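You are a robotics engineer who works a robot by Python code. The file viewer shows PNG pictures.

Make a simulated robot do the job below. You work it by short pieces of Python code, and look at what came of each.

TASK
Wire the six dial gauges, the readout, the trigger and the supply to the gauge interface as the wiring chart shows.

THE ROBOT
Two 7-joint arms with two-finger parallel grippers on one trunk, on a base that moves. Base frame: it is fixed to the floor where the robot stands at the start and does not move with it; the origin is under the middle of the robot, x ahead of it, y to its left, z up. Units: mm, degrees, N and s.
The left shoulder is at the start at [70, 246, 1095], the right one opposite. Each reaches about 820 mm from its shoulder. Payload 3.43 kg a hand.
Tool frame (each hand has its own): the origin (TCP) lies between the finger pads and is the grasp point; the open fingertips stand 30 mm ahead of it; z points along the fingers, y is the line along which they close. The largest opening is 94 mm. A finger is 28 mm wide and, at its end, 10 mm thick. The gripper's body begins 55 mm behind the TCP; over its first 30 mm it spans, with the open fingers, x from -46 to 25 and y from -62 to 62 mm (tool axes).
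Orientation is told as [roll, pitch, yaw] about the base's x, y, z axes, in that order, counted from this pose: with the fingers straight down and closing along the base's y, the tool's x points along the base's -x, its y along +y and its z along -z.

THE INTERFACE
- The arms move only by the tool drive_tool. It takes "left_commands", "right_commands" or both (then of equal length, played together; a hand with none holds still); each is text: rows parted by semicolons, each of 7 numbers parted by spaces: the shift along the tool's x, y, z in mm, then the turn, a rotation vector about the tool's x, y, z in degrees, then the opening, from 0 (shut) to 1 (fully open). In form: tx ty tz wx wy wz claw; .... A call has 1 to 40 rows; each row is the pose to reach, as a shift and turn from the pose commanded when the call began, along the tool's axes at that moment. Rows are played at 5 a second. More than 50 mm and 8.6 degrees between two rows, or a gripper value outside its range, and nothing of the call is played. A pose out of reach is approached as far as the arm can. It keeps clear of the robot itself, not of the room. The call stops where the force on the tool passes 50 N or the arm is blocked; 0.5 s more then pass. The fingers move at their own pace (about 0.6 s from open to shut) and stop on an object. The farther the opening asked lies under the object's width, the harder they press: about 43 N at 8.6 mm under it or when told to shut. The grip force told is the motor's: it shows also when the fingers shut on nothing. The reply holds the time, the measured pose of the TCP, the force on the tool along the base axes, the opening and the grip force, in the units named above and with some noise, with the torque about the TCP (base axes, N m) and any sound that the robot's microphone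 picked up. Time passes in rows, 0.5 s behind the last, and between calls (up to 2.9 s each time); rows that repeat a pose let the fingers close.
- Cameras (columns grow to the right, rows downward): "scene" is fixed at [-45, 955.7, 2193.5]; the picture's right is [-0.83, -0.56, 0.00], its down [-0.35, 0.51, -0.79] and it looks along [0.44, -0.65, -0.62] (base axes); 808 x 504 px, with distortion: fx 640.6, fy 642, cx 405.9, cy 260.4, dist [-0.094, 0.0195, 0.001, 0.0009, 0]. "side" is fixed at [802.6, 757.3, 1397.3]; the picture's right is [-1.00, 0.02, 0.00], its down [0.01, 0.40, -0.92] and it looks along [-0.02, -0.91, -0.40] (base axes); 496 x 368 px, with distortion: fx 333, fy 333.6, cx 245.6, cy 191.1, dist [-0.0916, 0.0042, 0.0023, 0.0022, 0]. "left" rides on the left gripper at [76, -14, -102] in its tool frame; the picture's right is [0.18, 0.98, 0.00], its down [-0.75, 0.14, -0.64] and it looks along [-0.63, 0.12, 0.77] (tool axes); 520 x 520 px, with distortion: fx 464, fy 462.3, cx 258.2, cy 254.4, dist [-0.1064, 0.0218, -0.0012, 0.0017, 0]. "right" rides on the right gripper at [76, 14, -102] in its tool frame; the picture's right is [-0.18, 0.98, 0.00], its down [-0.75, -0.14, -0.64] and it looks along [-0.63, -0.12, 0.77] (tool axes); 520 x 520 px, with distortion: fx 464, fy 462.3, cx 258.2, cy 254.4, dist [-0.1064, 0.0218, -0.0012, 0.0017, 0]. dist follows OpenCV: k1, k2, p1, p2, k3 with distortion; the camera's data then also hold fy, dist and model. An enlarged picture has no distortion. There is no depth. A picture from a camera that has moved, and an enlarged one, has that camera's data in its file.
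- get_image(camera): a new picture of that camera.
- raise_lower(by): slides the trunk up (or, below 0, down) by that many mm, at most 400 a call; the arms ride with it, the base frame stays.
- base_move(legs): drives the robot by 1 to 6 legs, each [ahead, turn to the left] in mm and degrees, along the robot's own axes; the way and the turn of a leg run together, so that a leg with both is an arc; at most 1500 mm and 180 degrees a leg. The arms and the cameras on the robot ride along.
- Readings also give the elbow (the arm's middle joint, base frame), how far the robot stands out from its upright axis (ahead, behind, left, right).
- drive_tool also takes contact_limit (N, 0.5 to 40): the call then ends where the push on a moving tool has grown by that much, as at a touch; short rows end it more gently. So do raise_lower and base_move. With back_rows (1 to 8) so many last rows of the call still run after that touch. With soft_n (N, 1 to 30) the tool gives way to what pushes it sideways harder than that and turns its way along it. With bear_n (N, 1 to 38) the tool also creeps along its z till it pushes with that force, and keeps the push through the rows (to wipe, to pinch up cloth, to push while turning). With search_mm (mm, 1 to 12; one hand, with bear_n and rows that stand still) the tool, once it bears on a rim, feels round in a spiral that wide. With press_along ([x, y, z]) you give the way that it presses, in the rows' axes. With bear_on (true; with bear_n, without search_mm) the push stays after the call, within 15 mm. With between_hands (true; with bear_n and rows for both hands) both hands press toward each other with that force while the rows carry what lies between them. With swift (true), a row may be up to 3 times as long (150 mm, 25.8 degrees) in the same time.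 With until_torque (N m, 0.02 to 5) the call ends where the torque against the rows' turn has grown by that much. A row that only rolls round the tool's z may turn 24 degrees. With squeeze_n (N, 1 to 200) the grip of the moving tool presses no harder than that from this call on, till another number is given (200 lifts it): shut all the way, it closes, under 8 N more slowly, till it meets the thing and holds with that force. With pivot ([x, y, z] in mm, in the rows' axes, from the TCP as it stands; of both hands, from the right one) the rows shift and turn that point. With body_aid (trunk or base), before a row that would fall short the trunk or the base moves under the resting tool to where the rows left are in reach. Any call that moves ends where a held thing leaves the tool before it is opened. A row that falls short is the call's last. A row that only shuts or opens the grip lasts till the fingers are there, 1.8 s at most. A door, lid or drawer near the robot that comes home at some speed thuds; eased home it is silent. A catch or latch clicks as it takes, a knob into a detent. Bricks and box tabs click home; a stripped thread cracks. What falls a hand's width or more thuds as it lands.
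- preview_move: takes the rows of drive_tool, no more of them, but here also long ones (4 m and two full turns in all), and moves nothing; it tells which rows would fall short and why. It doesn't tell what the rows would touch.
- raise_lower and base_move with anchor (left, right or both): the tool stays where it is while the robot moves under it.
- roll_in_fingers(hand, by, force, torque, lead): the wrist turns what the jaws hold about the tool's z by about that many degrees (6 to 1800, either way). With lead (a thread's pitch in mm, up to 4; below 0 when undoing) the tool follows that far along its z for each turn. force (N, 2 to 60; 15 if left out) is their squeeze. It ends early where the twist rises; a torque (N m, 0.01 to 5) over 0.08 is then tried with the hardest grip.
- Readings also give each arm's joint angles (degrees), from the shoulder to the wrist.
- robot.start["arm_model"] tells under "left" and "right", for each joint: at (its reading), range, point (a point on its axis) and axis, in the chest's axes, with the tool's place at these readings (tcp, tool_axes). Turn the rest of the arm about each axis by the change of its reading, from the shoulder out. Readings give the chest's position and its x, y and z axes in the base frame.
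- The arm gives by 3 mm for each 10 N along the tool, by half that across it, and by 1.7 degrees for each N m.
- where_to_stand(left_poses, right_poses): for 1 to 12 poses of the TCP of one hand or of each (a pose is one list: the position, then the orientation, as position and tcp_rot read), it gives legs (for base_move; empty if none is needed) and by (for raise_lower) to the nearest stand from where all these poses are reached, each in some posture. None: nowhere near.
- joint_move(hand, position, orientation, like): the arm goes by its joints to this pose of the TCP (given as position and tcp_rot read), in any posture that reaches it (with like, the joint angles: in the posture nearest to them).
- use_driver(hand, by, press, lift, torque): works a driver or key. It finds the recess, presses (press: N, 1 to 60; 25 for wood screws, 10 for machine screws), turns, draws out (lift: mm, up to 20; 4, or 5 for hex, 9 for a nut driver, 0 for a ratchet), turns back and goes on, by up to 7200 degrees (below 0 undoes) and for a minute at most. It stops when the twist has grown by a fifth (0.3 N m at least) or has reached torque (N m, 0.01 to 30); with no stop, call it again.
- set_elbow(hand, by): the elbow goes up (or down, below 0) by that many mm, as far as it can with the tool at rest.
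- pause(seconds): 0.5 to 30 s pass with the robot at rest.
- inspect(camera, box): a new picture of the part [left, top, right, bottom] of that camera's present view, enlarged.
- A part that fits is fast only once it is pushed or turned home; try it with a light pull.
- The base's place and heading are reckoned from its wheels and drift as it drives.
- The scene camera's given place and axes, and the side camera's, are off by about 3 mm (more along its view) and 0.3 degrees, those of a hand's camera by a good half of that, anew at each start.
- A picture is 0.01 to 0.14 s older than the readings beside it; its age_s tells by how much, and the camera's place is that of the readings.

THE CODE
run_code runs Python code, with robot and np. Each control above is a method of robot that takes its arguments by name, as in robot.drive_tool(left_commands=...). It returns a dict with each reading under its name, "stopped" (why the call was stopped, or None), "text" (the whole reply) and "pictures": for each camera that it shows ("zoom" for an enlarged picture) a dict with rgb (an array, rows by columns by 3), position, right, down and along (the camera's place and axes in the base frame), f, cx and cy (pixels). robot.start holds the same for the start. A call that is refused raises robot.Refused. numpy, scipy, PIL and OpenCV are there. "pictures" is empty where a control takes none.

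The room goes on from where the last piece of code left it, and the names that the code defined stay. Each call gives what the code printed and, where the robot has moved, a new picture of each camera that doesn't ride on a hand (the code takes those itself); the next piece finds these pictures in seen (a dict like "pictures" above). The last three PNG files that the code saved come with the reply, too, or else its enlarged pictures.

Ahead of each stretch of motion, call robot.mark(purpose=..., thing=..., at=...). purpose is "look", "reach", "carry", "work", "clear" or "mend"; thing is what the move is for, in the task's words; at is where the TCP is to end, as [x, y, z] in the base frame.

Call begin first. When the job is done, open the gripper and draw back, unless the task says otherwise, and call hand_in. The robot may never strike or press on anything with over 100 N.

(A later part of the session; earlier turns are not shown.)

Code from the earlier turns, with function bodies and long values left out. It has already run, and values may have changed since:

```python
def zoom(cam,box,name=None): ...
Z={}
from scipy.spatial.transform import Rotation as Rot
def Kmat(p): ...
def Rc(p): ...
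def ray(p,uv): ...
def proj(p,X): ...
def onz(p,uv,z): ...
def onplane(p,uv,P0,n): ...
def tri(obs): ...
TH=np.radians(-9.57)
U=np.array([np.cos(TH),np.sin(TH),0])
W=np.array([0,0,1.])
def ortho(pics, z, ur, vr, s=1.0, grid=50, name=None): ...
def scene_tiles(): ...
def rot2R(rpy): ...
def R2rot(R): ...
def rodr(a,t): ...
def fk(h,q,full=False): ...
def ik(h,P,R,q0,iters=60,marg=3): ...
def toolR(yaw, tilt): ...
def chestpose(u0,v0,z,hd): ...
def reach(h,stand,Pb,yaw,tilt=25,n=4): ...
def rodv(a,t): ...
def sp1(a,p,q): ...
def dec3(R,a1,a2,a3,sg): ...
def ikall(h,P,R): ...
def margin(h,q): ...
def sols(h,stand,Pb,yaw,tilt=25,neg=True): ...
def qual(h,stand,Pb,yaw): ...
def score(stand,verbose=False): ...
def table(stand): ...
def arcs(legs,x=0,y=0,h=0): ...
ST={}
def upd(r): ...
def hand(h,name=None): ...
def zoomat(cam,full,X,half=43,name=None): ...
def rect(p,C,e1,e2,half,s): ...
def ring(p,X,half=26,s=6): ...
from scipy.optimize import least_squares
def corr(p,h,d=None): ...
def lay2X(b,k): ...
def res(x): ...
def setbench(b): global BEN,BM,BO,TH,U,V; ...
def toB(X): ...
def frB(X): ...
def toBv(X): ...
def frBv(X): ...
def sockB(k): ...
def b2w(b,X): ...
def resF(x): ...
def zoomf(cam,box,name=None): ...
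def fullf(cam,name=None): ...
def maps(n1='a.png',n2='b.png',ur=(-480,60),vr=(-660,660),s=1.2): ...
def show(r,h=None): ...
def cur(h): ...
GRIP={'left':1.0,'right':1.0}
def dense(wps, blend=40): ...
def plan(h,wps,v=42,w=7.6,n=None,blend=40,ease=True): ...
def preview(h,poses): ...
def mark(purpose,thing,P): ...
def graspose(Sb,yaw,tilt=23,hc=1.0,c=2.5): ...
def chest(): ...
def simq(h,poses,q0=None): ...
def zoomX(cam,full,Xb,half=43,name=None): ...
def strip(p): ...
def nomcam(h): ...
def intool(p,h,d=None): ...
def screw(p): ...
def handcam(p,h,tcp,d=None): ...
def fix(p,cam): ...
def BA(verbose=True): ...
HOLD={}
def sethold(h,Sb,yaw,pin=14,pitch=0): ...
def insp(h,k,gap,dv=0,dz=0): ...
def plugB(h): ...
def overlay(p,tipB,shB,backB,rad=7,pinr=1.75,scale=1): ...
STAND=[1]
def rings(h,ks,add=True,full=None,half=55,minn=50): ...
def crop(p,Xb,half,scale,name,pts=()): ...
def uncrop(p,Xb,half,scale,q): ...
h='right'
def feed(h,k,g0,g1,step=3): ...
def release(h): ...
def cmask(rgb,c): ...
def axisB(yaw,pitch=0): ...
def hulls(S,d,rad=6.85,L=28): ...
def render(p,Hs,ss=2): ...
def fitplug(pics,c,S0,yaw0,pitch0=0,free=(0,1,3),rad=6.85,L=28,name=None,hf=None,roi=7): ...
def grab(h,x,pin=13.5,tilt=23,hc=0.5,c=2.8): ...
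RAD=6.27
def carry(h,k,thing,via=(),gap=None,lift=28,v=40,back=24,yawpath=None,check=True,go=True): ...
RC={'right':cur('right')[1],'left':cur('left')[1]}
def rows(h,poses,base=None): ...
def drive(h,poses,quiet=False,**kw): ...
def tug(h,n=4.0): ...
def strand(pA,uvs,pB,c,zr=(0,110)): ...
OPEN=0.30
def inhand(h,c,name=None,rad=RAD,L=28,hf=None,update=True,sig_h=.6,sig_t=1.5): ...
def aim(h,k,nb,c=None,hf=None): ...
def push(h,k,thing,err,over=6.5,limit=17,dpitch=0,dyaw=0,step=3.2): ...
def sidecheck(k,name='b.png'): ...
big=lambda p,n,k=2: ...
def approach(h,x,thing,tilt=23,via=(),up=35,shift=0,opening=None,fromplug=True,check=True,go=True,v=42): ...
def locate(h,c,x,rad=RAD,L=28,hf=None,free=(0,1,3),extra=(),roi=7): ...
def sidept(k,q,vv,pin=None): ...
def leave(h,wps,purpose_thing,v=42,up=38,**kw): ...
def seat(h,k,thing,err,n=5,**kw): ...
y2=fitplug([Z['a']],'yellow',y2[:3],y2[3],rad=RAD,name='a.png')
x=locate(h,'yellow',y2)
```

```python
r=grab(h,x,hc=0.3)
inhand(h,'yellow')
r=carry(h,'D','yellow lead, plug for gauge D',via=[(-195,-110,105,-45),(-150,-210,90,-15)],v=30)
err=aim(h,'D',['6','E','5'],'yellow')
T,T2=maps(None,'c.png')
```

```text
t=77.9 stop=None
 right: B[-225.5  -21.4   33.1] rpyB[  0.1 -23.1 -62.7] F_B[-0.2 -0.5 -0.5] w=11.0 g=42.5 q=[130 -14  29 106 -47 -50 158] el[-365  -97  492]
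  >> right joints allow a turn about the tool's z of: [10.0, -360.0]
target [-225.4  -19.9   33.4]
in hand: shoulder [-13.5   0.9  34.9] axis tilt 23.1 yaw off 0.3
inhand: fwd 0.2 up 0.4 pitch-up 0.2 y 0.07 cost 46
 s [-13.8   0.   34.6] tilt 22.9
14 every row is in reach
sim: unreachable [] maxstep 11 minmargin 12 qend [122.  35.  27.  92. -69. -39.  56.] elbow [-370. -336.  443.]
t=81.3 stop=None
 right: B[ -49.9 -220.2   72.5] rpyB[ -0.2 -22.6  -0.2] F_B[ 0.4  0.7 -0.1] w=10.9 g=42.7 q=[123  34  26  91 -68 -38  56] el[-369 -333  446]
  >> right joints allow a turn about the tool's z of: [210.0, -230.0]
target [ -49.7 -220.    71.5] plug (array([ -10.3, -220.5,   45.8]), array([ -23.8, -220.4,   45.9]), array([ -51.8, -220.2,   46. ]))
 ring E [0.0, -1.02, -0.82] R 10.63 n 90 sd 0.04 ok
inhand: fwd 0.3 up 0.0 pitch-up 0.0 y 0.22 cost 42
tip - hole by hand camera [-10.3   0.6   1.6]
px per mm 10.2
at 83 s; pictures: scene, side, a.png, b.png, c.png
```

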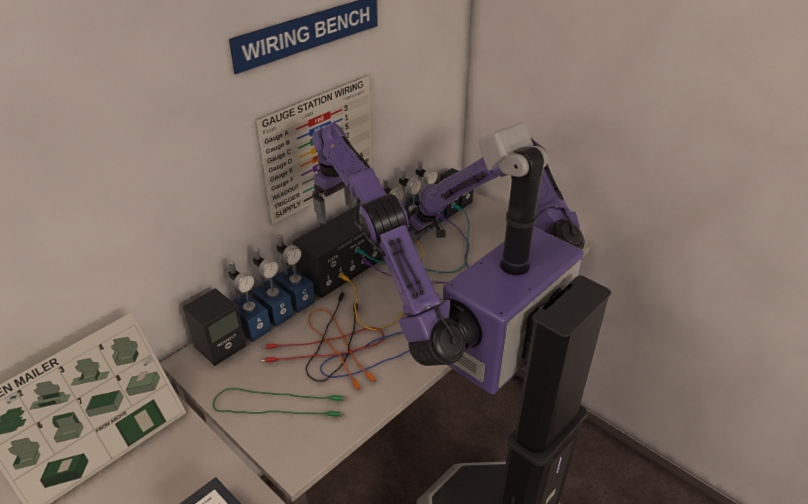

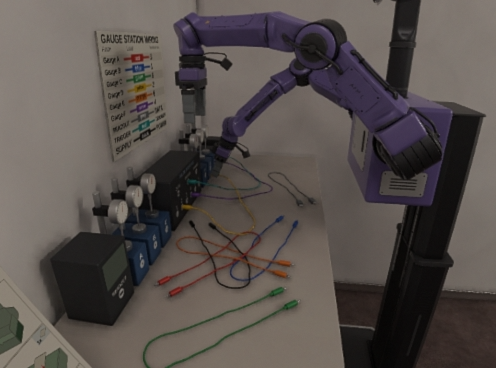

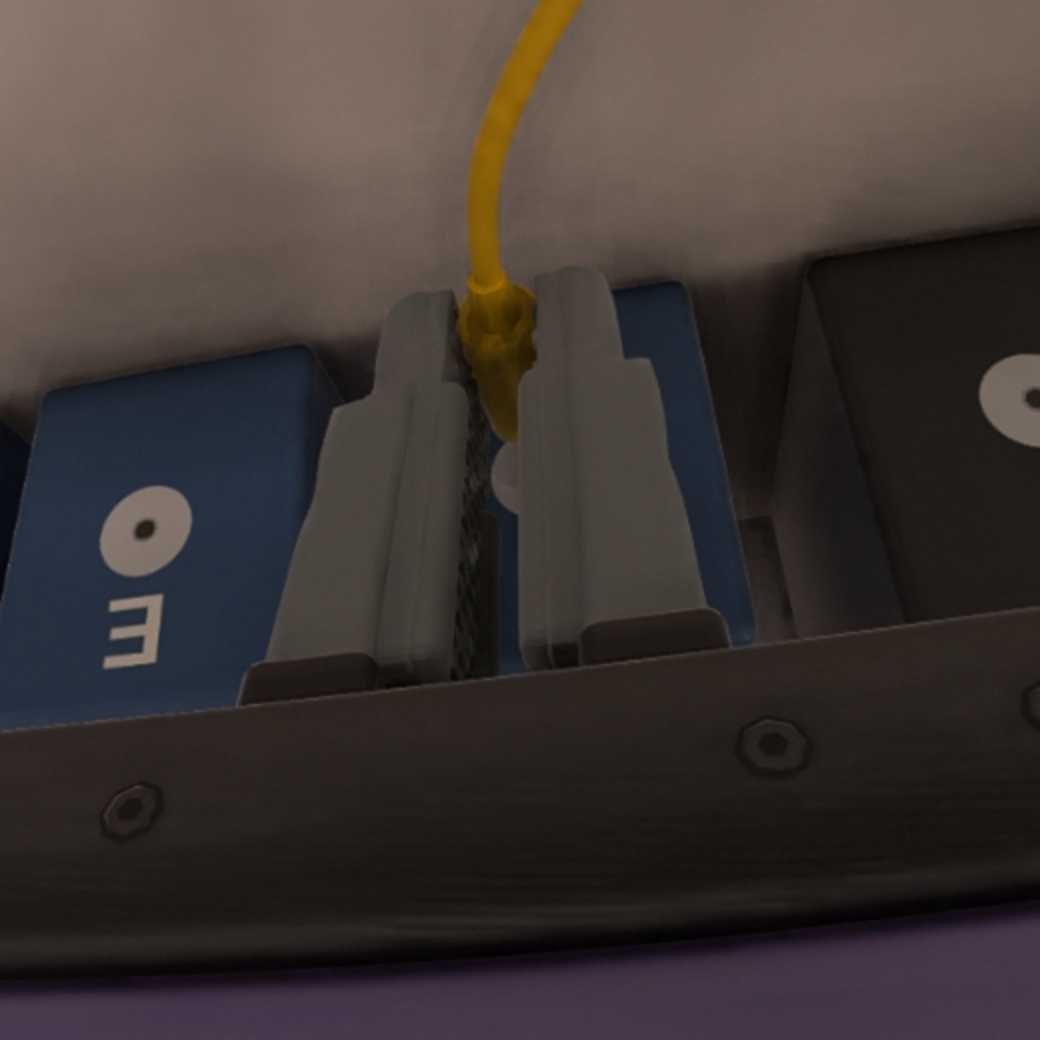

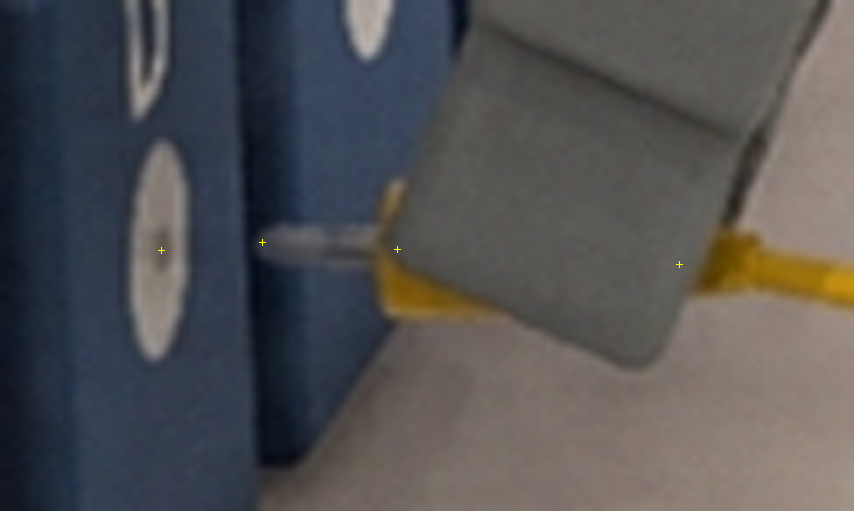

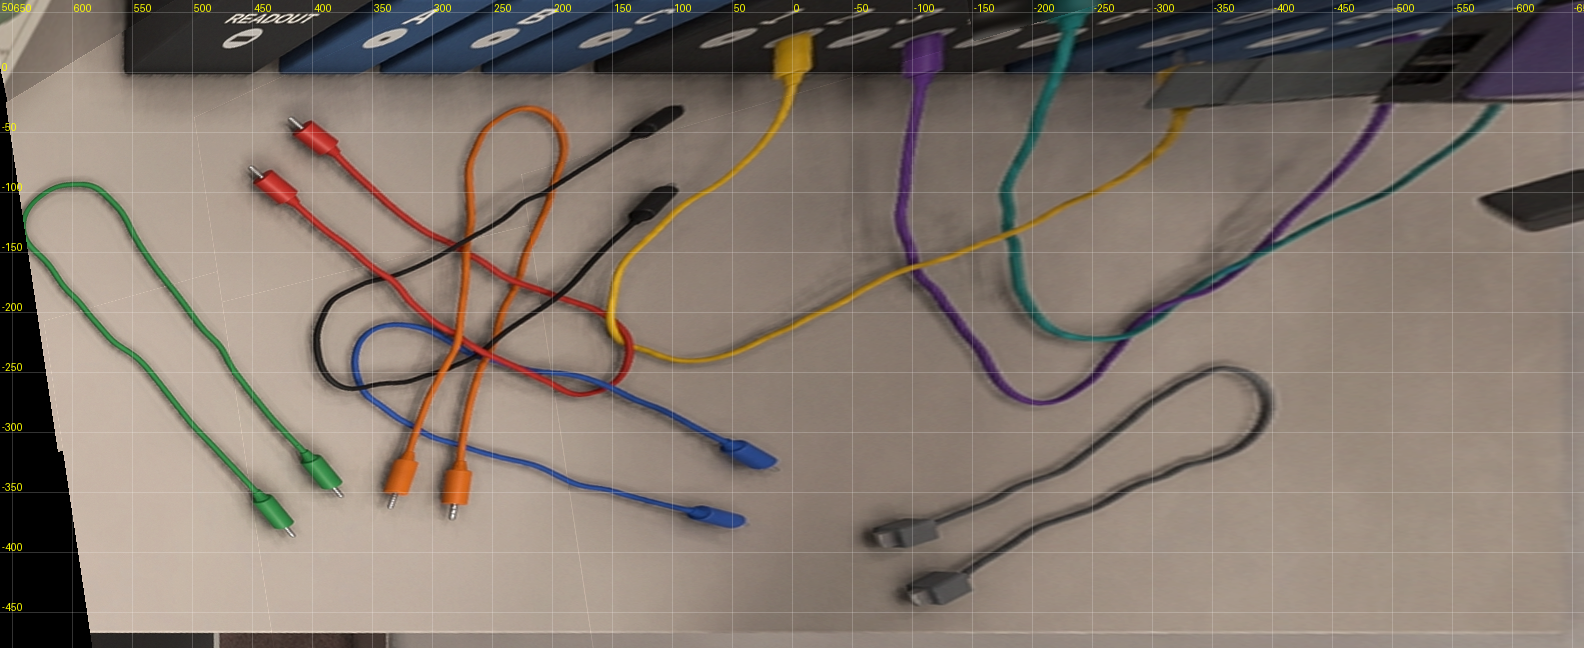

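```python
r=seat(h,'D','yellow lead into gauge D',[-10.0,0.7,1.4])
Z['x']=zoomf('scene',[270,280,440,400],'a.png')
Z['x2']=zoomf('side',[165,195,300,296]);big(Z['x2'],'c.png')
```

```text
t=85.7 stop=None
 right: B[ -23.9 -220.    70.8] rpyB[ -0.2 -22.3  -0.1] F_B[-14.2  -0.2   0.9] w=10.9 g=43.3 q=[118  32  30  83 -62 -41  50] el[-354 -323  426]
  >> right joints allow a turn about the tool's z of: [200.0, -230.0]
  >> heard: snap
moved [26.   0.1 -1.7] wanted [23.5 -0.7 -1.4] plug [   2.  -220.2   44. ]
t=86.5 stop=None
 right: B[ -24.3 -220.    70.3] rpyB[ -0.1 -23.2  -0.2] F_B[ 3.3 -0.9  1.5] w=10.9 g=42.6 q=[119  32  29  85 -64 -39  52] el[-358 -325  438]
  >> right joints allow a turn about the tool's z of: [210.0, -230.0]
pull moved [-0.4  0.  -0.5]
at 87 s; pictures: scene, side, b.png, a.png, c.png
```

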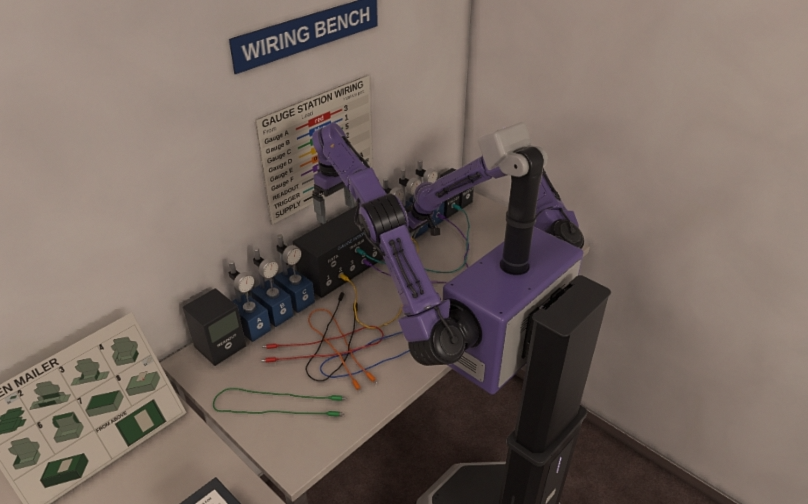

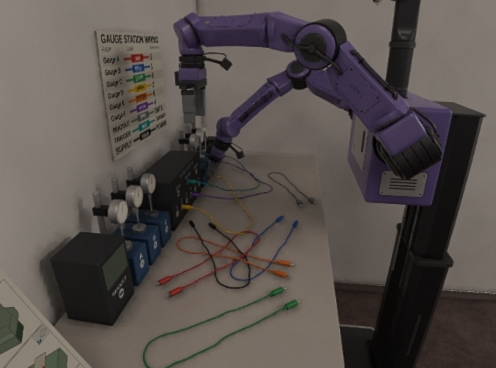

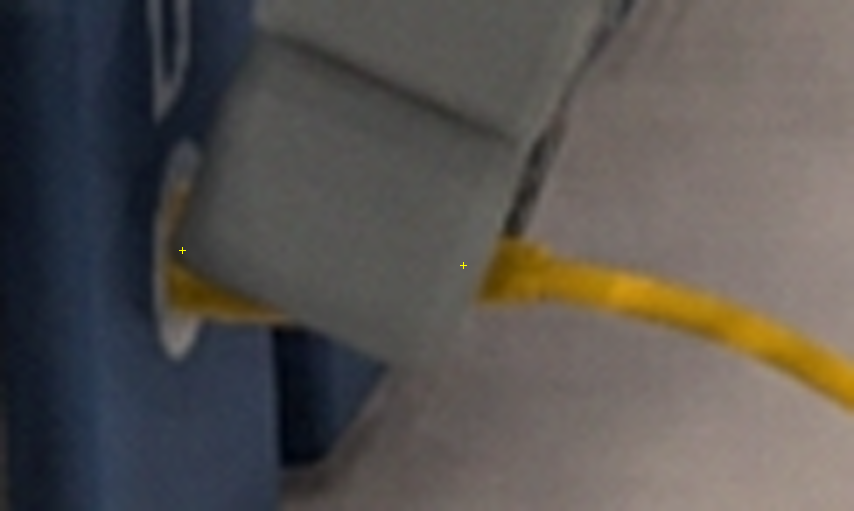

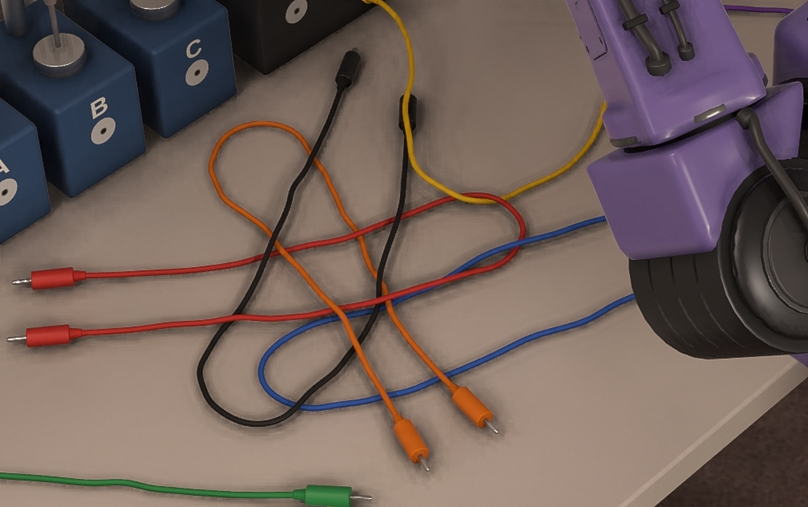

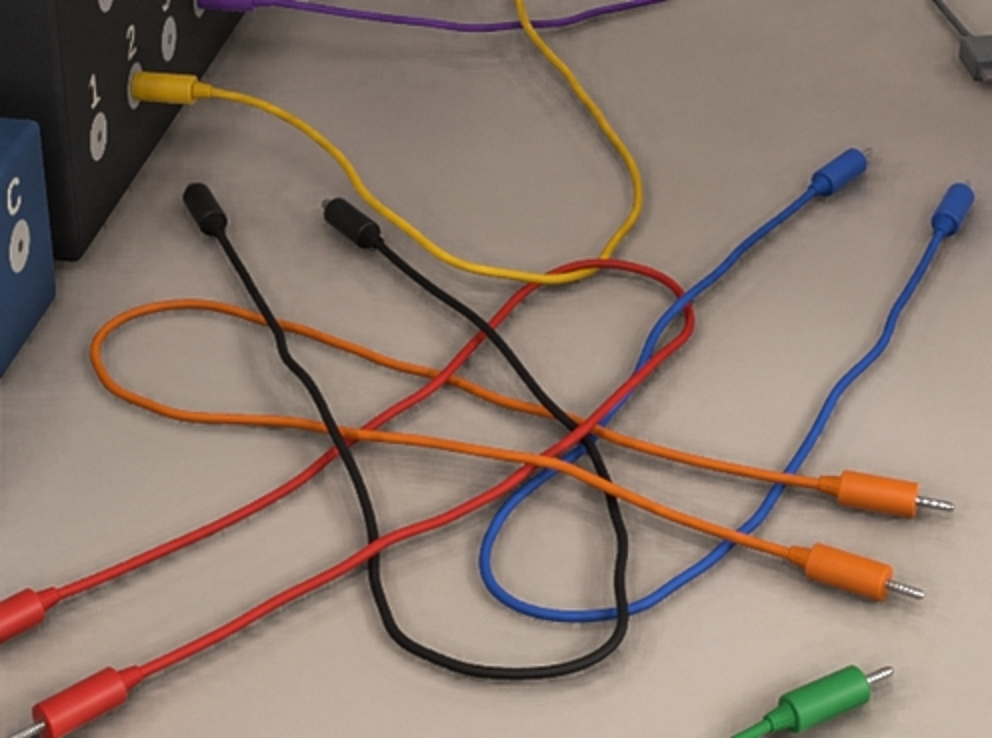

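```python
SD=fullf('side');SC=fullf('scene')
Zd=zoomX('side',SD,[-345,310,7],45);Zc=zoomX('scene',SC,[-345,310,7],67)
o1=fitplug([Zd,Zc],'orange',[-350,333,6.3],165,rad=RAD,name='a.png')
o2=fitplug([Zd,Zc],'orange',[-360,282,6.3],175,rad=RAD)
c,Rz=chest();print(toB(c),ST['robot x, y, heading'],np.degrees(TH))
def standq(h,hd,Pb,yaw,tilt=23,du=0,dv=0,z=None):
    c,_=chest();c=c+frBv([du,dv,0]);Rz=Rot.from_euler('z',np.degrees(TH)+hd,degrees=True).as_matrix()
    if z: c[2]=z
    q,E,b=ikall(h,Rz.T@(frB(Pb)-c),Rz.T@toolR(yaw,tilt))
    if not len(q): return None
    Eb=toB(E@Rz.T+c);m=np.minimum(margin(h,q),q[:,3]-15)-100*(Eb[:,2]<140);i=np.argmax(m);return round(m[i]),q[i].round().astype(int).tolist()
for hd in (18,24,30):
    print(hd)
    for Pb,y in [([-324,326,34],165),([-250,290,200],110),([-130,200,230],45),([-130,-500,120],0),([-27,-305,72],0),([-27,-560,72],0),([-27,-100,132],0),([-120,125,34],-50),([-45,125,34],-55)]: print('  ',Pb,y,standq('right',hd,Pb,y))
```

```text
fit orange shoulder [-350.76, 331.8, 6.3] yaw 160.8 pitch 0.0 cost 17.7
fit orange shoulder [-359.68, 282.53, 6.3] yaw 172.0 pitch 0.0 cost 18.2
[-663.6   62.3  336.5] [328.8, -128.2, -9.8] -10.07284295880969
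18
   [-324, 326, 34] 165 (21, [72, -2, 91, 70, 66, 95, 74])
   [-250, 290, 200] 110 (40, [94, 17, 91, 92, -55, -83, 7])
   [-130, 200, 230] 45 (46, [123, 25, 63, 98, -59, -68, 60])
   [-130, -500, 120] 0 (47, [123, 24, -67, 93, -115, 66, 65])
   [-27, -305, 72] 0 (39, [131, 16, -35, 98, -121, 27, 100])
   [-27, -560, 72] 0 (34, [136, 80, 8, 49, 119, 57, 133])
   [-27, -100, 132] 0 (38, [130, 58, 36, 106, 65, 65, -134])
   [-120, 125, 34] -50 (44, [77, 21, 85, 85, 22, 118, -86])
   [-45, 125, 34] -55 (38, [75, 15, 91, 63, 21, 115, -95])
24
   [-324, 326, 34] 165 (30, [73, 7, 89, 78, 69, 91, 81])
   [-250, 290, 200] 110 (45, [116, 22, 68, 99, -43, -63, -3])
   [-130, 200, 230] 45 (39, [128, 33, 57, 105, -60, -67, 63])
   [-130, -500, 120] 0 (51, [111, 28, -77, 93, -107, 82, 56])
   [-27, -305, 72] 0 (43, [67, 101, 95, 101, -85, -60, 46])
   [-27, -560, 72] 0 (35, [47, 96, 104, 50, 109, 59, 133])
   [-27, -100, 132] 0 (32, [131, 76, 40, 112, 53, 77, -139])
   [-120, 125, 34] -50 (52, [88, 29, 72, 92, 37, 108, -74])
   [-45, 125, 34] -55 (49, [77, 26, 89, 73, 24, 115, -90])
30
   [-324, 326, 34] 165 (39, [72, 16, 90, 86, 68, 89, 86])
   [-250, 290, 200] 110 (38, [130, 25, 52, 106, -34, -52, -10])
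   [-130, 200, 230] 45 (33, [135, 40, 49, 111, -60, -65, 65])
   [-130, -500, 120] 0 (51, [82, 34, -84, 93, -97, 112, 47])
   [-27, -305, 72] 0 (40, [126, 18, -55, 104, -102, 45, 77])
   [-27, -560, 72] 0 (35, [50, 103, 90, 50, 124, 56, 127])
   [-27, -100, 132] 0 (27, [135, 92, 41, 117, -87, -88, 84])
   [-120, 125, 34] -50 (45, [114, 23, 38, 99, 73, 78, -55])
   [-45, 125, 34] -55 (58, [89, 35, 70, 82, 43, 103, -77])
at 87 s; pictures: a.png
```

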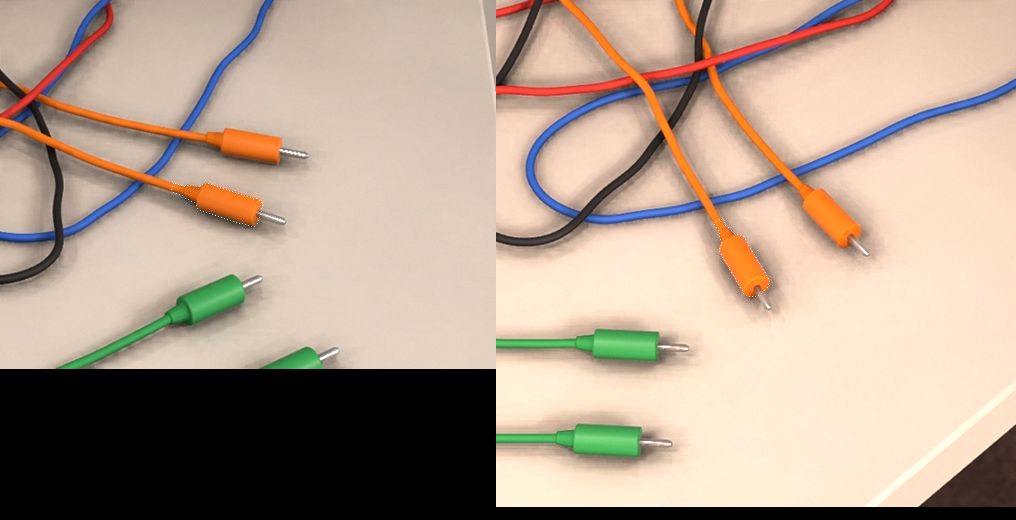

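```python
def drive2(pl_,pr_,**kw):
    n=max(len(pl_),len(pr_));pl_=pl_+[pl_[-1]]*(n-len(pl_));pr_=pr_+[pr_[-1]]*(n-len(pr_))
    a=dict(left_commands=rows('left',pl_),right_commands=rows('right',pr_))
    if kw.pop('dry',False): print(n,robot.preview_move(**a)['text']);return
    r=upd(robot.drive_tool(**a,**kw))
    for hh,ps in(('left',pl_),('right',pr_)):
        GRIP[hh]=ps[-1][2];Rm=cur(hh)[1];Rn=ps[-1][1];e=Rot.from_matrix(Rm@Rn.T).as_rotvec()
        RC[hh]=Rm if np.degrees(np.linalg.norm(e))>2.5 else Rot.from_rotvec(e*.25).as_matrix()@Rn
    show(r);return r
def turn(deg,ahead=0):
    h0=ST['robot x, y, heading'][2];r=upd(robot.base_move(legs=[[ahead,deg]]));d=r['robot x, y, heading'][2]-h0
    for hh in RC:
        Rn=Rot.from_euler('z',d,degrees=True).as_matrix()@RC[hh];e=Rot.from_matrix(cur(hh)[1]@Rn.T).as_rotvec();RC[hh]=Rot.from_rotvec(e*.6).as_matrix()@Rn
    STAND[0]+=1;show(r);print(r['robot x, y, heading'],toB(r['chest position']));return r
h='right'
pr=leave(h,[(frB([-200,-130,215]),toolR(55,15),OPEN)],None)
pl_=plan('left',[(frB([-330,500,360]),toolR(0,0),0.34)],n=len(pr))
drive2(pl_,pr,dry=True);simq('left',pl_);simq('right',pr)
mark('reach','orange lead, plug for gauge E',graspose(o1[:3],o1[3])[0])
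r=drive2(pl_,pr)
r=turn(28)
L2=fullf('left','a.png');R2=fullf('right','b.png')
sidecheck('D','c.png')
```

```text
12 left hand would fall short: row 11, 12 (row 11: joint 1, 6 at its end (1 is at the shoulder); short by 31.0 mm and 0.0 degrees; another posture of the arm reaches the last pose; with body_aid the robot looks for a place from which the rows are in reach)
sim: unreachable [9] maxstep 117 minmargin 0 qend [167. -22. -53. 114.  52. -91. -32.] elbow [-513.  223.  602.]
sim: unreachable [] maxstep 6 minmargin 25 qend [141.  54.  44. 119. -45. -72.  15.] elbow [-457. -406.  467.]
t=89.5 stop=None
 left: B[-304.9  464.7  362.2] rpyB[ 0.  -0.2  0.3] F_B[ 0.5 -0.1 -0.3] w=33.7 g=0.0 q=[ 171   83   44  113    6 -163  105] el[-569  596  385]
 right: B[-195.  -134.5  212.8] rpyB[ -0.1 -15.2  53. ] F_B[-0.6  0.5  0.1] w=28.0 g=0.0 q=[145  52  39 118 -44 -69  14] el[-464 -400  478]
  >> left hand out of reach, approached as far as the arm can: row 11 (row 11: joint 1, 6 at its end (1 is at the shoulder); short by 32.0 mm and 0.0 degrees)
  >> left joints allow a turn about the tool's z of: [270.0, -60.0]
  >> right joints allow a turn about the tool's z of: [240.0, -200.0]
t=91.7 stop=None
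 left: B[-535.8  587.5  361.4] rpyB[ 0.  -0.1 28.1] F_B[-0.3  1.2  0. ] w=33.7 g=0.0 q=[ 171   83   44  113    6 -163  106] el[-828  579  384]
 right: B[-156.9  108.3  214.2] rpyB[ -0.2 -15.1  80.7] F_B[-0.6 -0.3  0.9] w=28.0 g=0.1 q=[145  52  39 118 -44 -69  14] el[-272 -253  478]
[326.7, -129.0, 18.2] [-663.8   63.7  333.3]
at 92 s; pictures: scene, side, a.png, b.png, c.png
```

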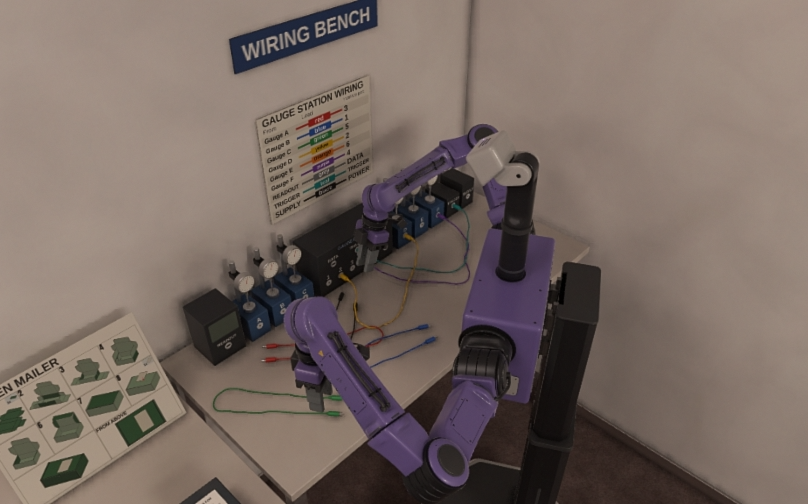

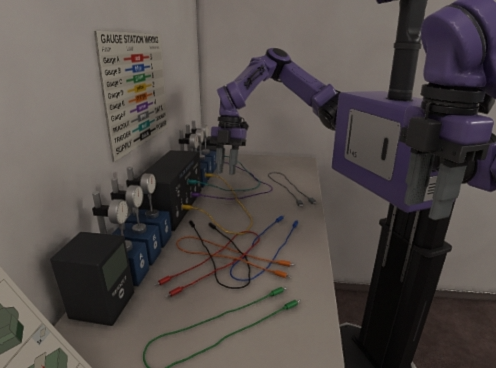

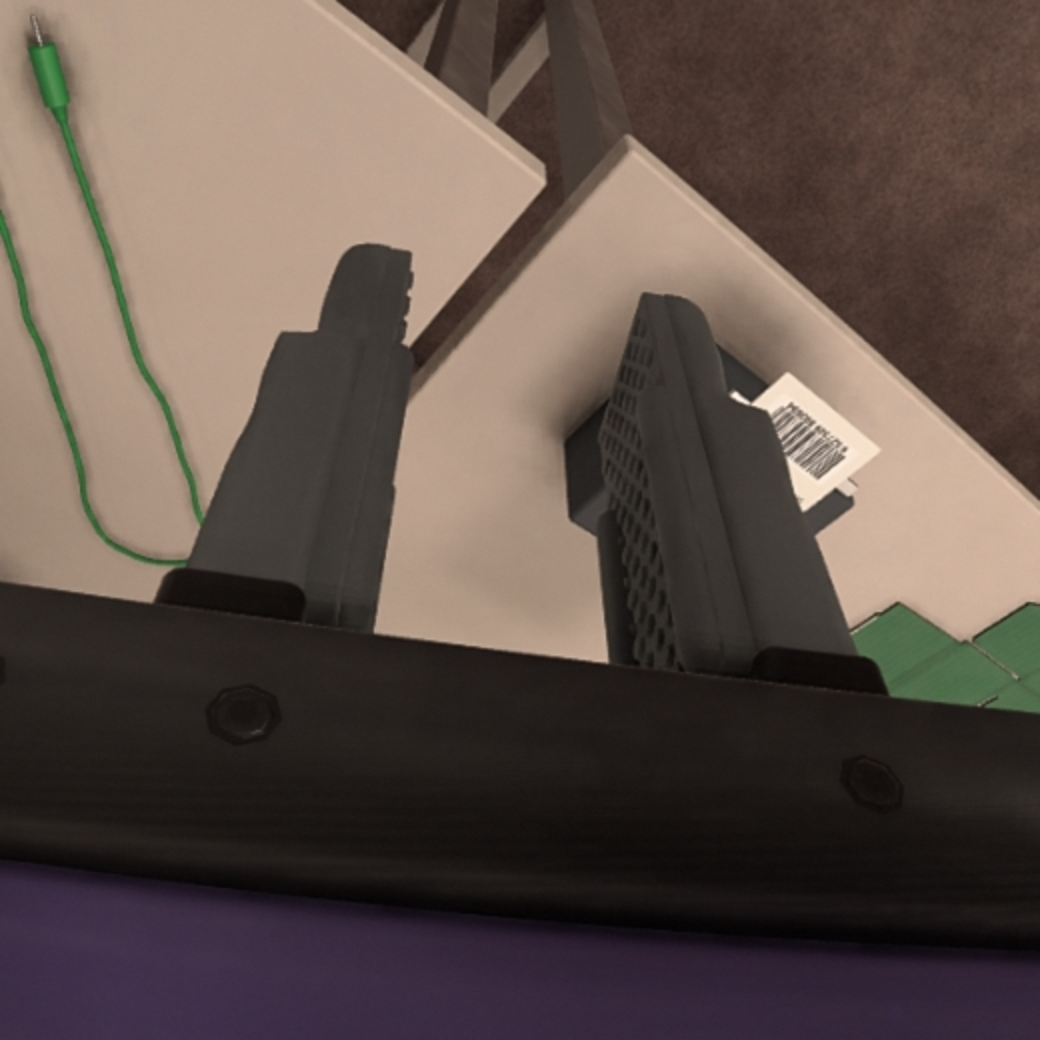

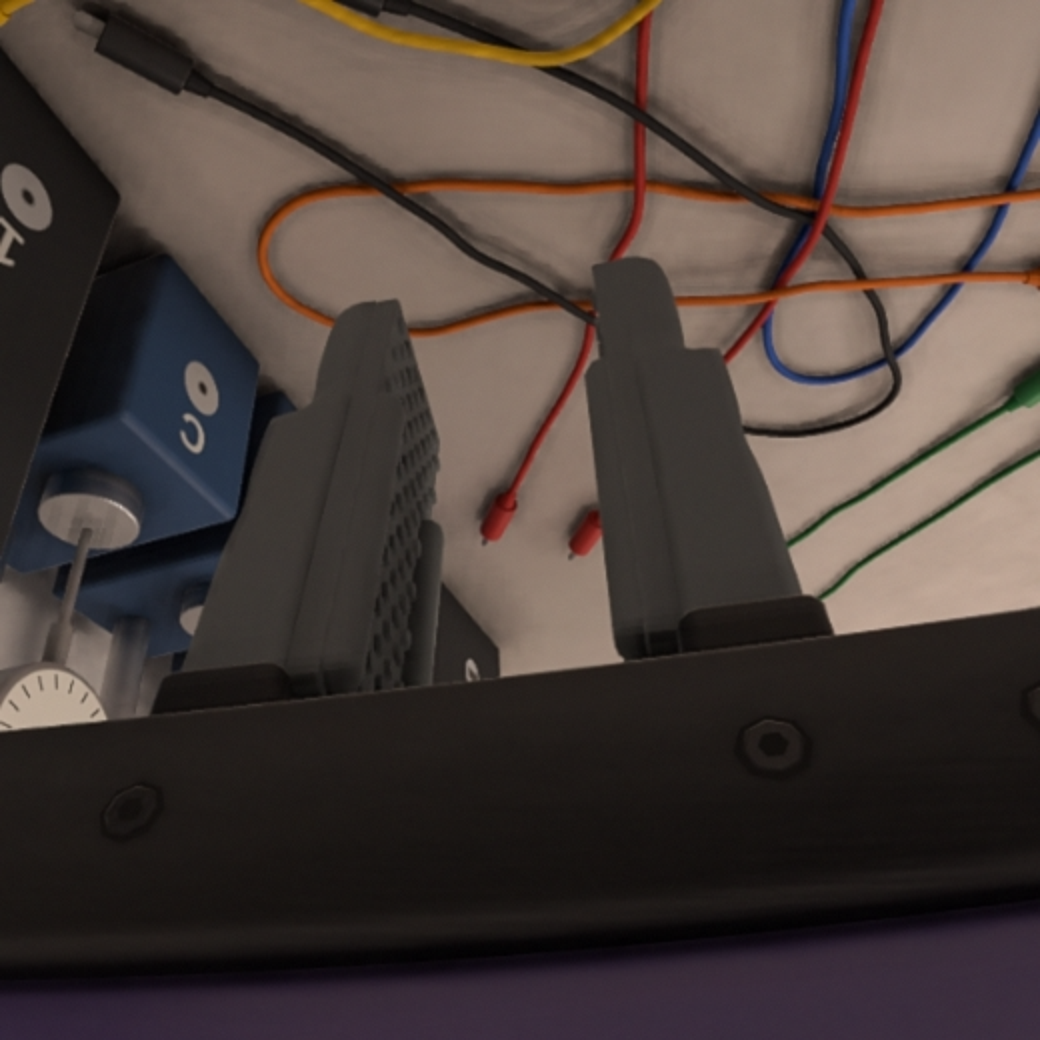

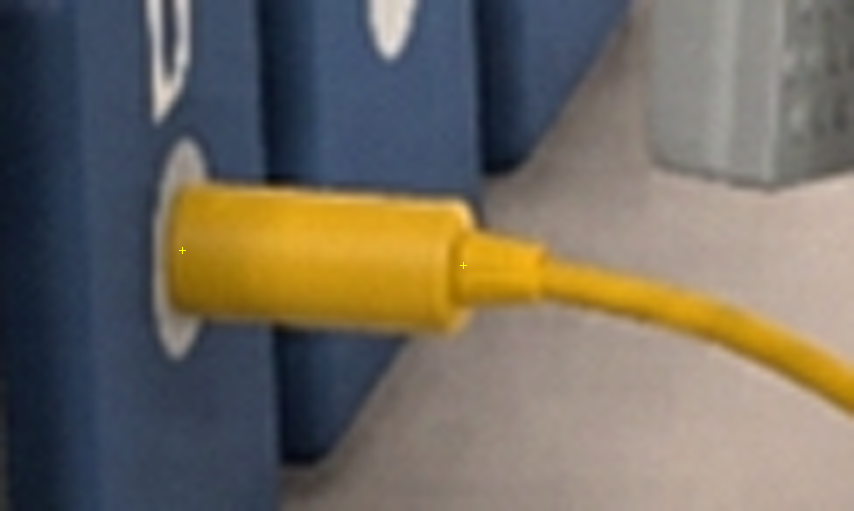

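```python
SD=fullf('side');SC=fullf('scene')
Zd=zoomX('side',SD,[-360,410,7],45)
g1=fitplug([Zd,fix(Z['gs'],'scene')],'green',[-343,385,6.3],-140,rad=RAD)
g2=fitplug([Zd,fix(Z['gs'],'scene')],'green',[-377,425,6.3],-142,rad=RAD)
Zl=zoomX('left',L2,g2[:3],50);g2h=fitplug([Zl],'green',g2[:3],g2[3],rad=RAD,name='a.png',roi=12)
Zc=zoomX('scene',SC,[-70,420,7],67);Zd=zoomX('side',SD,[-70,420,7],45)
r1=fitplug([Zd,Zc],'red',[-47,408,6.3],50,rad=RAD);r2=fitplug([Zd,Zc],'red',[-87,441,6.3],53,rad=RAD)
Zr=zoomX('right',R2,r1[:3],50);r1h=fitplug([Zr],'red',r1[:3],r1[3],rad=RAD,name='b.png',roi=12)
RAYS=[]
for k in('1','C'):
    X=frB(sockB(k));p=zoomX('right',R2,sockB(k),55);Xc,R_,n,sd,im=ring(p,X);print(k,toB(Xc)-sockB(k),R_,n,sd);RAYS.append((p['position'],Xc,sockB(k),.5))
RAYS+=[(Zl['position'],frB(g2h[:3]),g2[:3],1.2),(Zr['position'],frB(r1h[:3]),r1[:3],1.5)]
def refit(RAYS):
    b0=BEN.copy()
    def f(b):
        r=[]
        for o,X,Xb,sg in RAYS:
            d=(X-o)/np.linalg.norm(X-o);r.extend(np.cross(b2w(b,Xb)-o,d)/sg)
        return np.r_[r,(b[2]-b0[2])/.5,(b[3]-b0[3])/1.]
    s=least_squares(f,b0);print('bench',np.round(b0,2).tolist(),'->',np.round(s.x,2).tolist(),'res',np.abs(s.fun).max().round(1));setbench(s.x)
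refit(RAYS)
```

```text
fit green shoulder [-343.51, 384.64, 6.3] yaw -139.5 pitch 0.0 cost 27.9
fit green shoulder [-376.65, 424.67, 6.3] yaw -140.0 pitch 0.0 cost 26.6
fit green shoulder [-378.45, 426.71, 6.3] yaw -140.2 pitch 0.0 cost 30.2
fit red shoulder [-47.26, 408.29, 6.3] yaw 51.5 pitch 0.0 cost 21.6
fit red shoulder [-87.45, 442.31, 6.3] yaw 50.4 pitch 0.0 cost 23.3
fit red shoulder [-46.24, 410.36, 6.3] yaw 52.6 pitch 0.0 cost 5.7
1 [ 0.  -0.2  2.7] 10.49007469801337 90 0.03905775825020969
C [-0.  -1.   2.5] 10.50334867540026 90 0.017881630340754708
bench [970.54, -303.66, 905.42, -10.07] -> [972.99, -302.86, 905.36, -9.91] res 1.8
at 92 s; pictures: a.png, b.png
```

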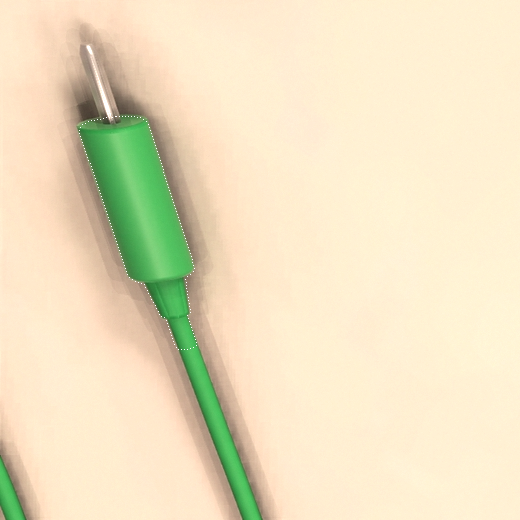

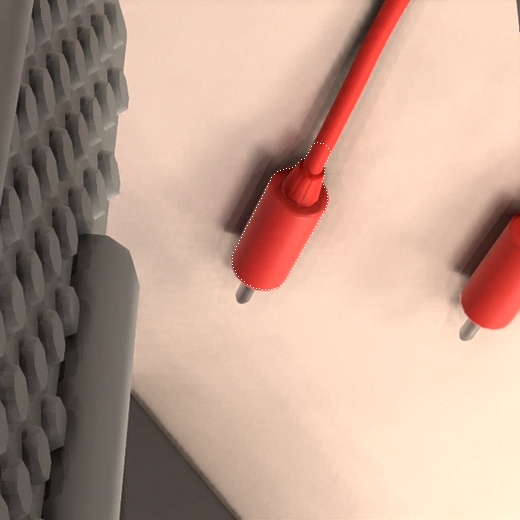

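```python
def checked(h,ps):
    t=preview(h,ps);print(len(ps),t);simq(h,ps)
    if 'every row is in reach' not in t: raise RuntimeError('preview says not in reach')
def approach(h,x,thing,tilt=23,via=(),up=35,shift=0,opening=None,fromplug=True,go=True,v=42):
    G,GR=graspose(x[:3],x[3],tilt);op=opening or OPEN;d=frBv(axisB(x[3]))
    wps=[(frB(p[:3]),toolR(p[3],p[4] if len(p)>4 else tilt),op,70) for p in via]+[(G+W*up+d*shift,GR,op)]
    ps=leave(h,wps,None,v=v) if fromplug else plan(h,wps,v=v)
    checked(h,ps)
    if not go: return ps
    mark('reach',thing,G);r=drive(h,ps);print('target',toB(G+W*up+d*shift));return r
r=approach(h,o1,'orange lead, plug for gauge E',fromplug=False)
x=locate(h,'orange',o1)
```

```text
13 every row is in reach
sim: unreachable [] maxstep 7 minmargin 26 qend [ 98.  12.  67.  89. -40. -69. -50.] elbow [-219.  -14.  360.]
t=94.7 stop=None
 right: B[-322.5  323.4   67.5] rpyB[  0.2 -23.2 160. ] F_B[-0.4  0.5 -0.1] w=28.0 g=0.1 q=[ 98  12  67  88 -39 -69 -50] el[-222  -15  363]
  >> right joints allow a turn about the tool's z of: [240.0, -140.0]
target [-325.2  322.9   69.1]
fit orange shoulder [-351.59, 332.17, 6.3] yaw 160.3 pitch 0.0 cost 6.1
at 95 s; pictures: scene, side, a.png, b.png
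```

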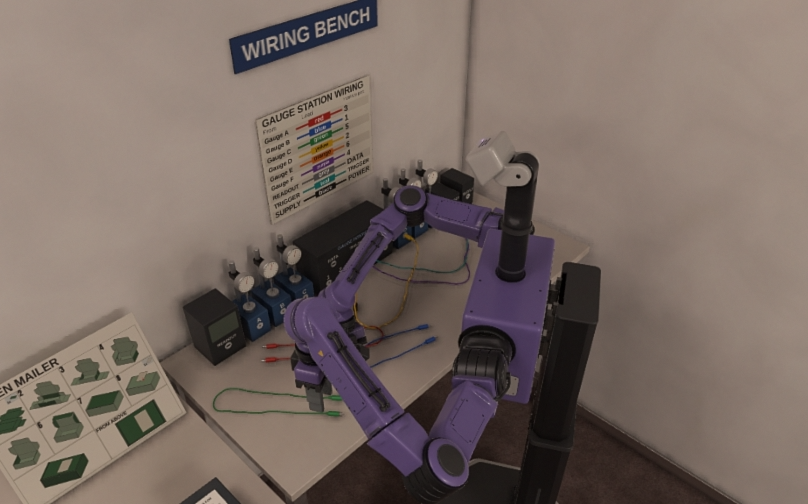

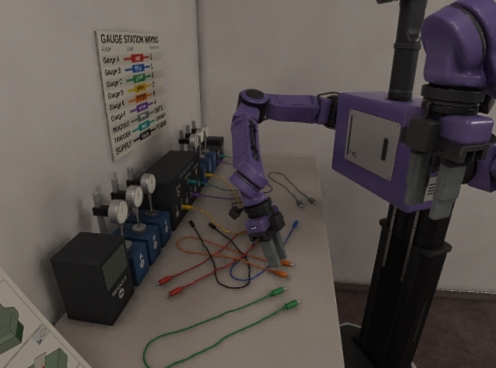

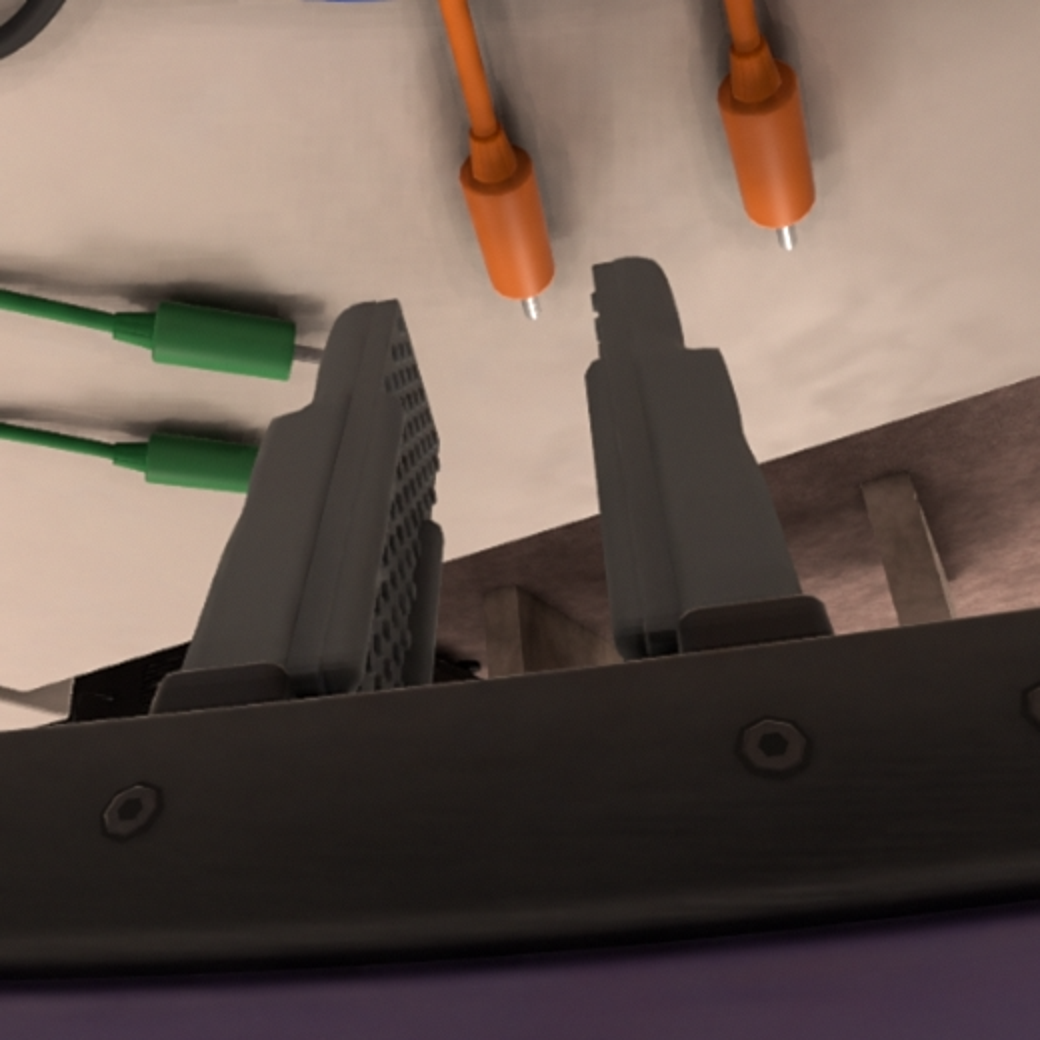

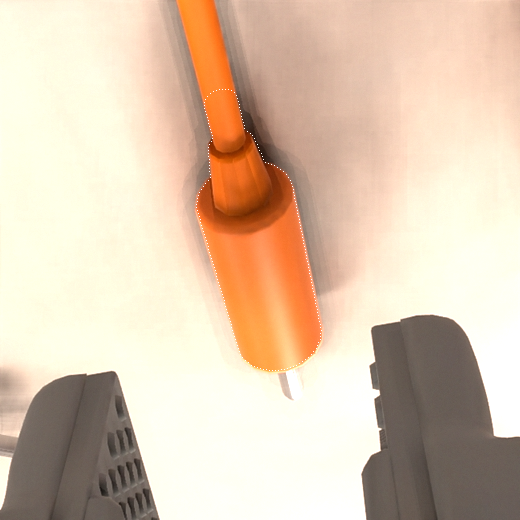

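```python
r=grab(h,x,hc=0.3)
inhand(h,'orange')
P,R=cur(h);tl=HOLD[h]['tilt']
wps=[(P+W*30,toolR(158,tl),0,14),(frB([-265,325,160]),toolR(122,tl+12),0,60),(frB([-170,295,205]),toolR(72,tl+20),0,60),(frB([-135,200,200]),toolR(20,tl+18),0,60),(frB([-140,50,180]),toolR(-25,tl+12),0)]
ps=plan(h,wps,v=32);checked(h,ps)
mark('carry','orange lead, plug for gauge E',insp(h,'E',0)[0])
r=drive(h,ps)
inhand(h,'orange',None,update=False,sig_h=3,sig_t=15)
big(zoomf('side',[140,150,330,291]),'a.png')
Z['x']=zoomf('scene',[270,250,450,400],'b.png')
```

```text
t=96.4 stop=None
 right: B[-325.7  323.    37. ] rpyB[ -0.3 -23.2 159.6] F_B[0.7 0.9 0.9] w=11.1 g=43.4 q=[ 95  11  64  87 -42 -64 -52] el[-219  -12  346]
  >> right joints allow a turn about the tool's z of: [240.0, -140.0]
target [-325.8  323.    33.4]
in hand: shoulder [-13.2   0.6  39.1] axis tilt 23.2 yaw off 0.9
inhand: fwd 0.6 up 0.5 pitch-up 0.1 y -0.17 cost 49
 s [-13.9   0.   38.9] tilt 23.1
28 right hand would fall short: row 28 (row 28: joint 6, 7 at its end (1 is at the shoulder); short by 6.0 mm and 1.0 degrees; another posture of the arm reaches the last pose; with body_aid the robot looks for a place from which the rows are in reach)
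sim: unreachable [] maxstep 49 minmargin 1 qend [162.  -6.  12. 128. -51. -40. 129.] elbow [-403.  -34.  598.]
Traceback (most recent call last):
  File "code69", line 6, in <module>
    ps=plan(h,wps,v=32);checked(h,ps)
                        ~~~~~~~^^^^^^
  File "code68", line 4, in checked
    if 'every row is in reach' not in t: raise RuntimeError('preview says not in reach')
                                         ^^^^^^^^^^^^^^^^^^^^^^^^^^^^^^^^^^^^^^^^^^^^^^^
RuntimeError: preview says not in reach
at 96 s; pictures: scene, side, 348_zoom.png
```

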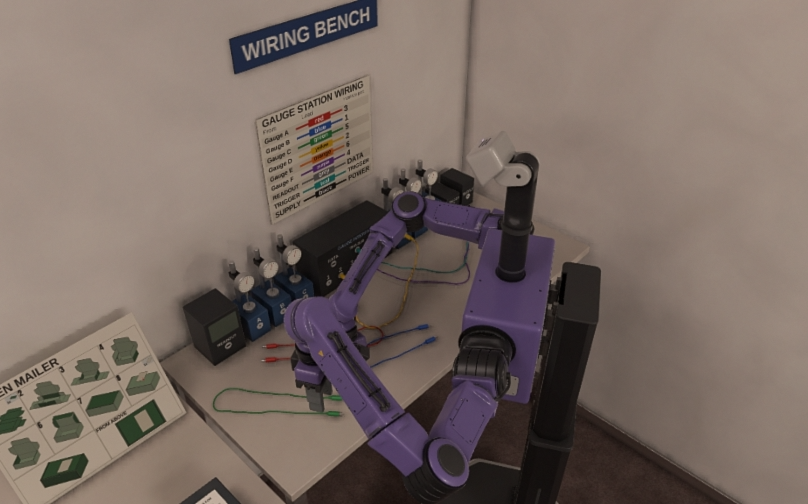

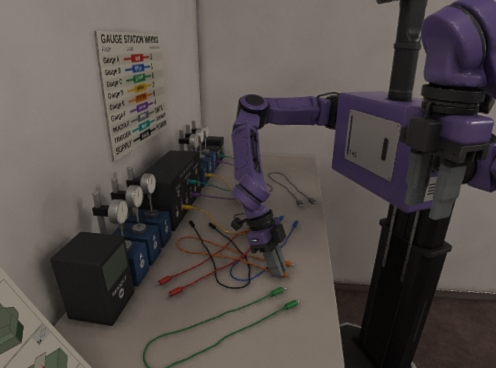

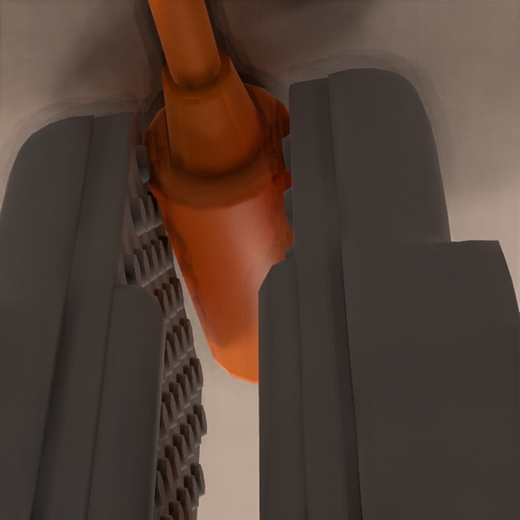

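```python
G,GR=graspose(x[:3],x[3],23,0.3,2.8)
mark('mend','orange lead, plug for gauge E',G)
P,R=cur(h)
r=drive(h,[(P,RC[h],0.21),(P*.3+G*.7,RC[h],0.21),(G,RC[h],0.21)])
print(toB(G))
Z['a']=zoomf(h,[190,95,350,255])
x=fitplug([Z['a']],'orange',x[:3],x[3],rad=RAD,name='a.png',roi=3)
```

```text
t=97.6 stop=None
 right: B[-326.8  324.6   32.9] rpyB[ -0.2 -23.2 159.6] F_B[-0.9 -1.3  4.1] w=20.4 g=0.1 q=[ 95  10  64  87 -42 -64 -52] el[-218   -9  342]
  >> right joints allow a turn about the tool's z of: [240.0, -140.0]
[-325.8  323.    33.4]
fit orange shoulder [-351.87, 334.75, 6.3] yaw 160.2 pitch 0.0 cost 45.9
at 98 s; pictures: scene, side, a.png
```

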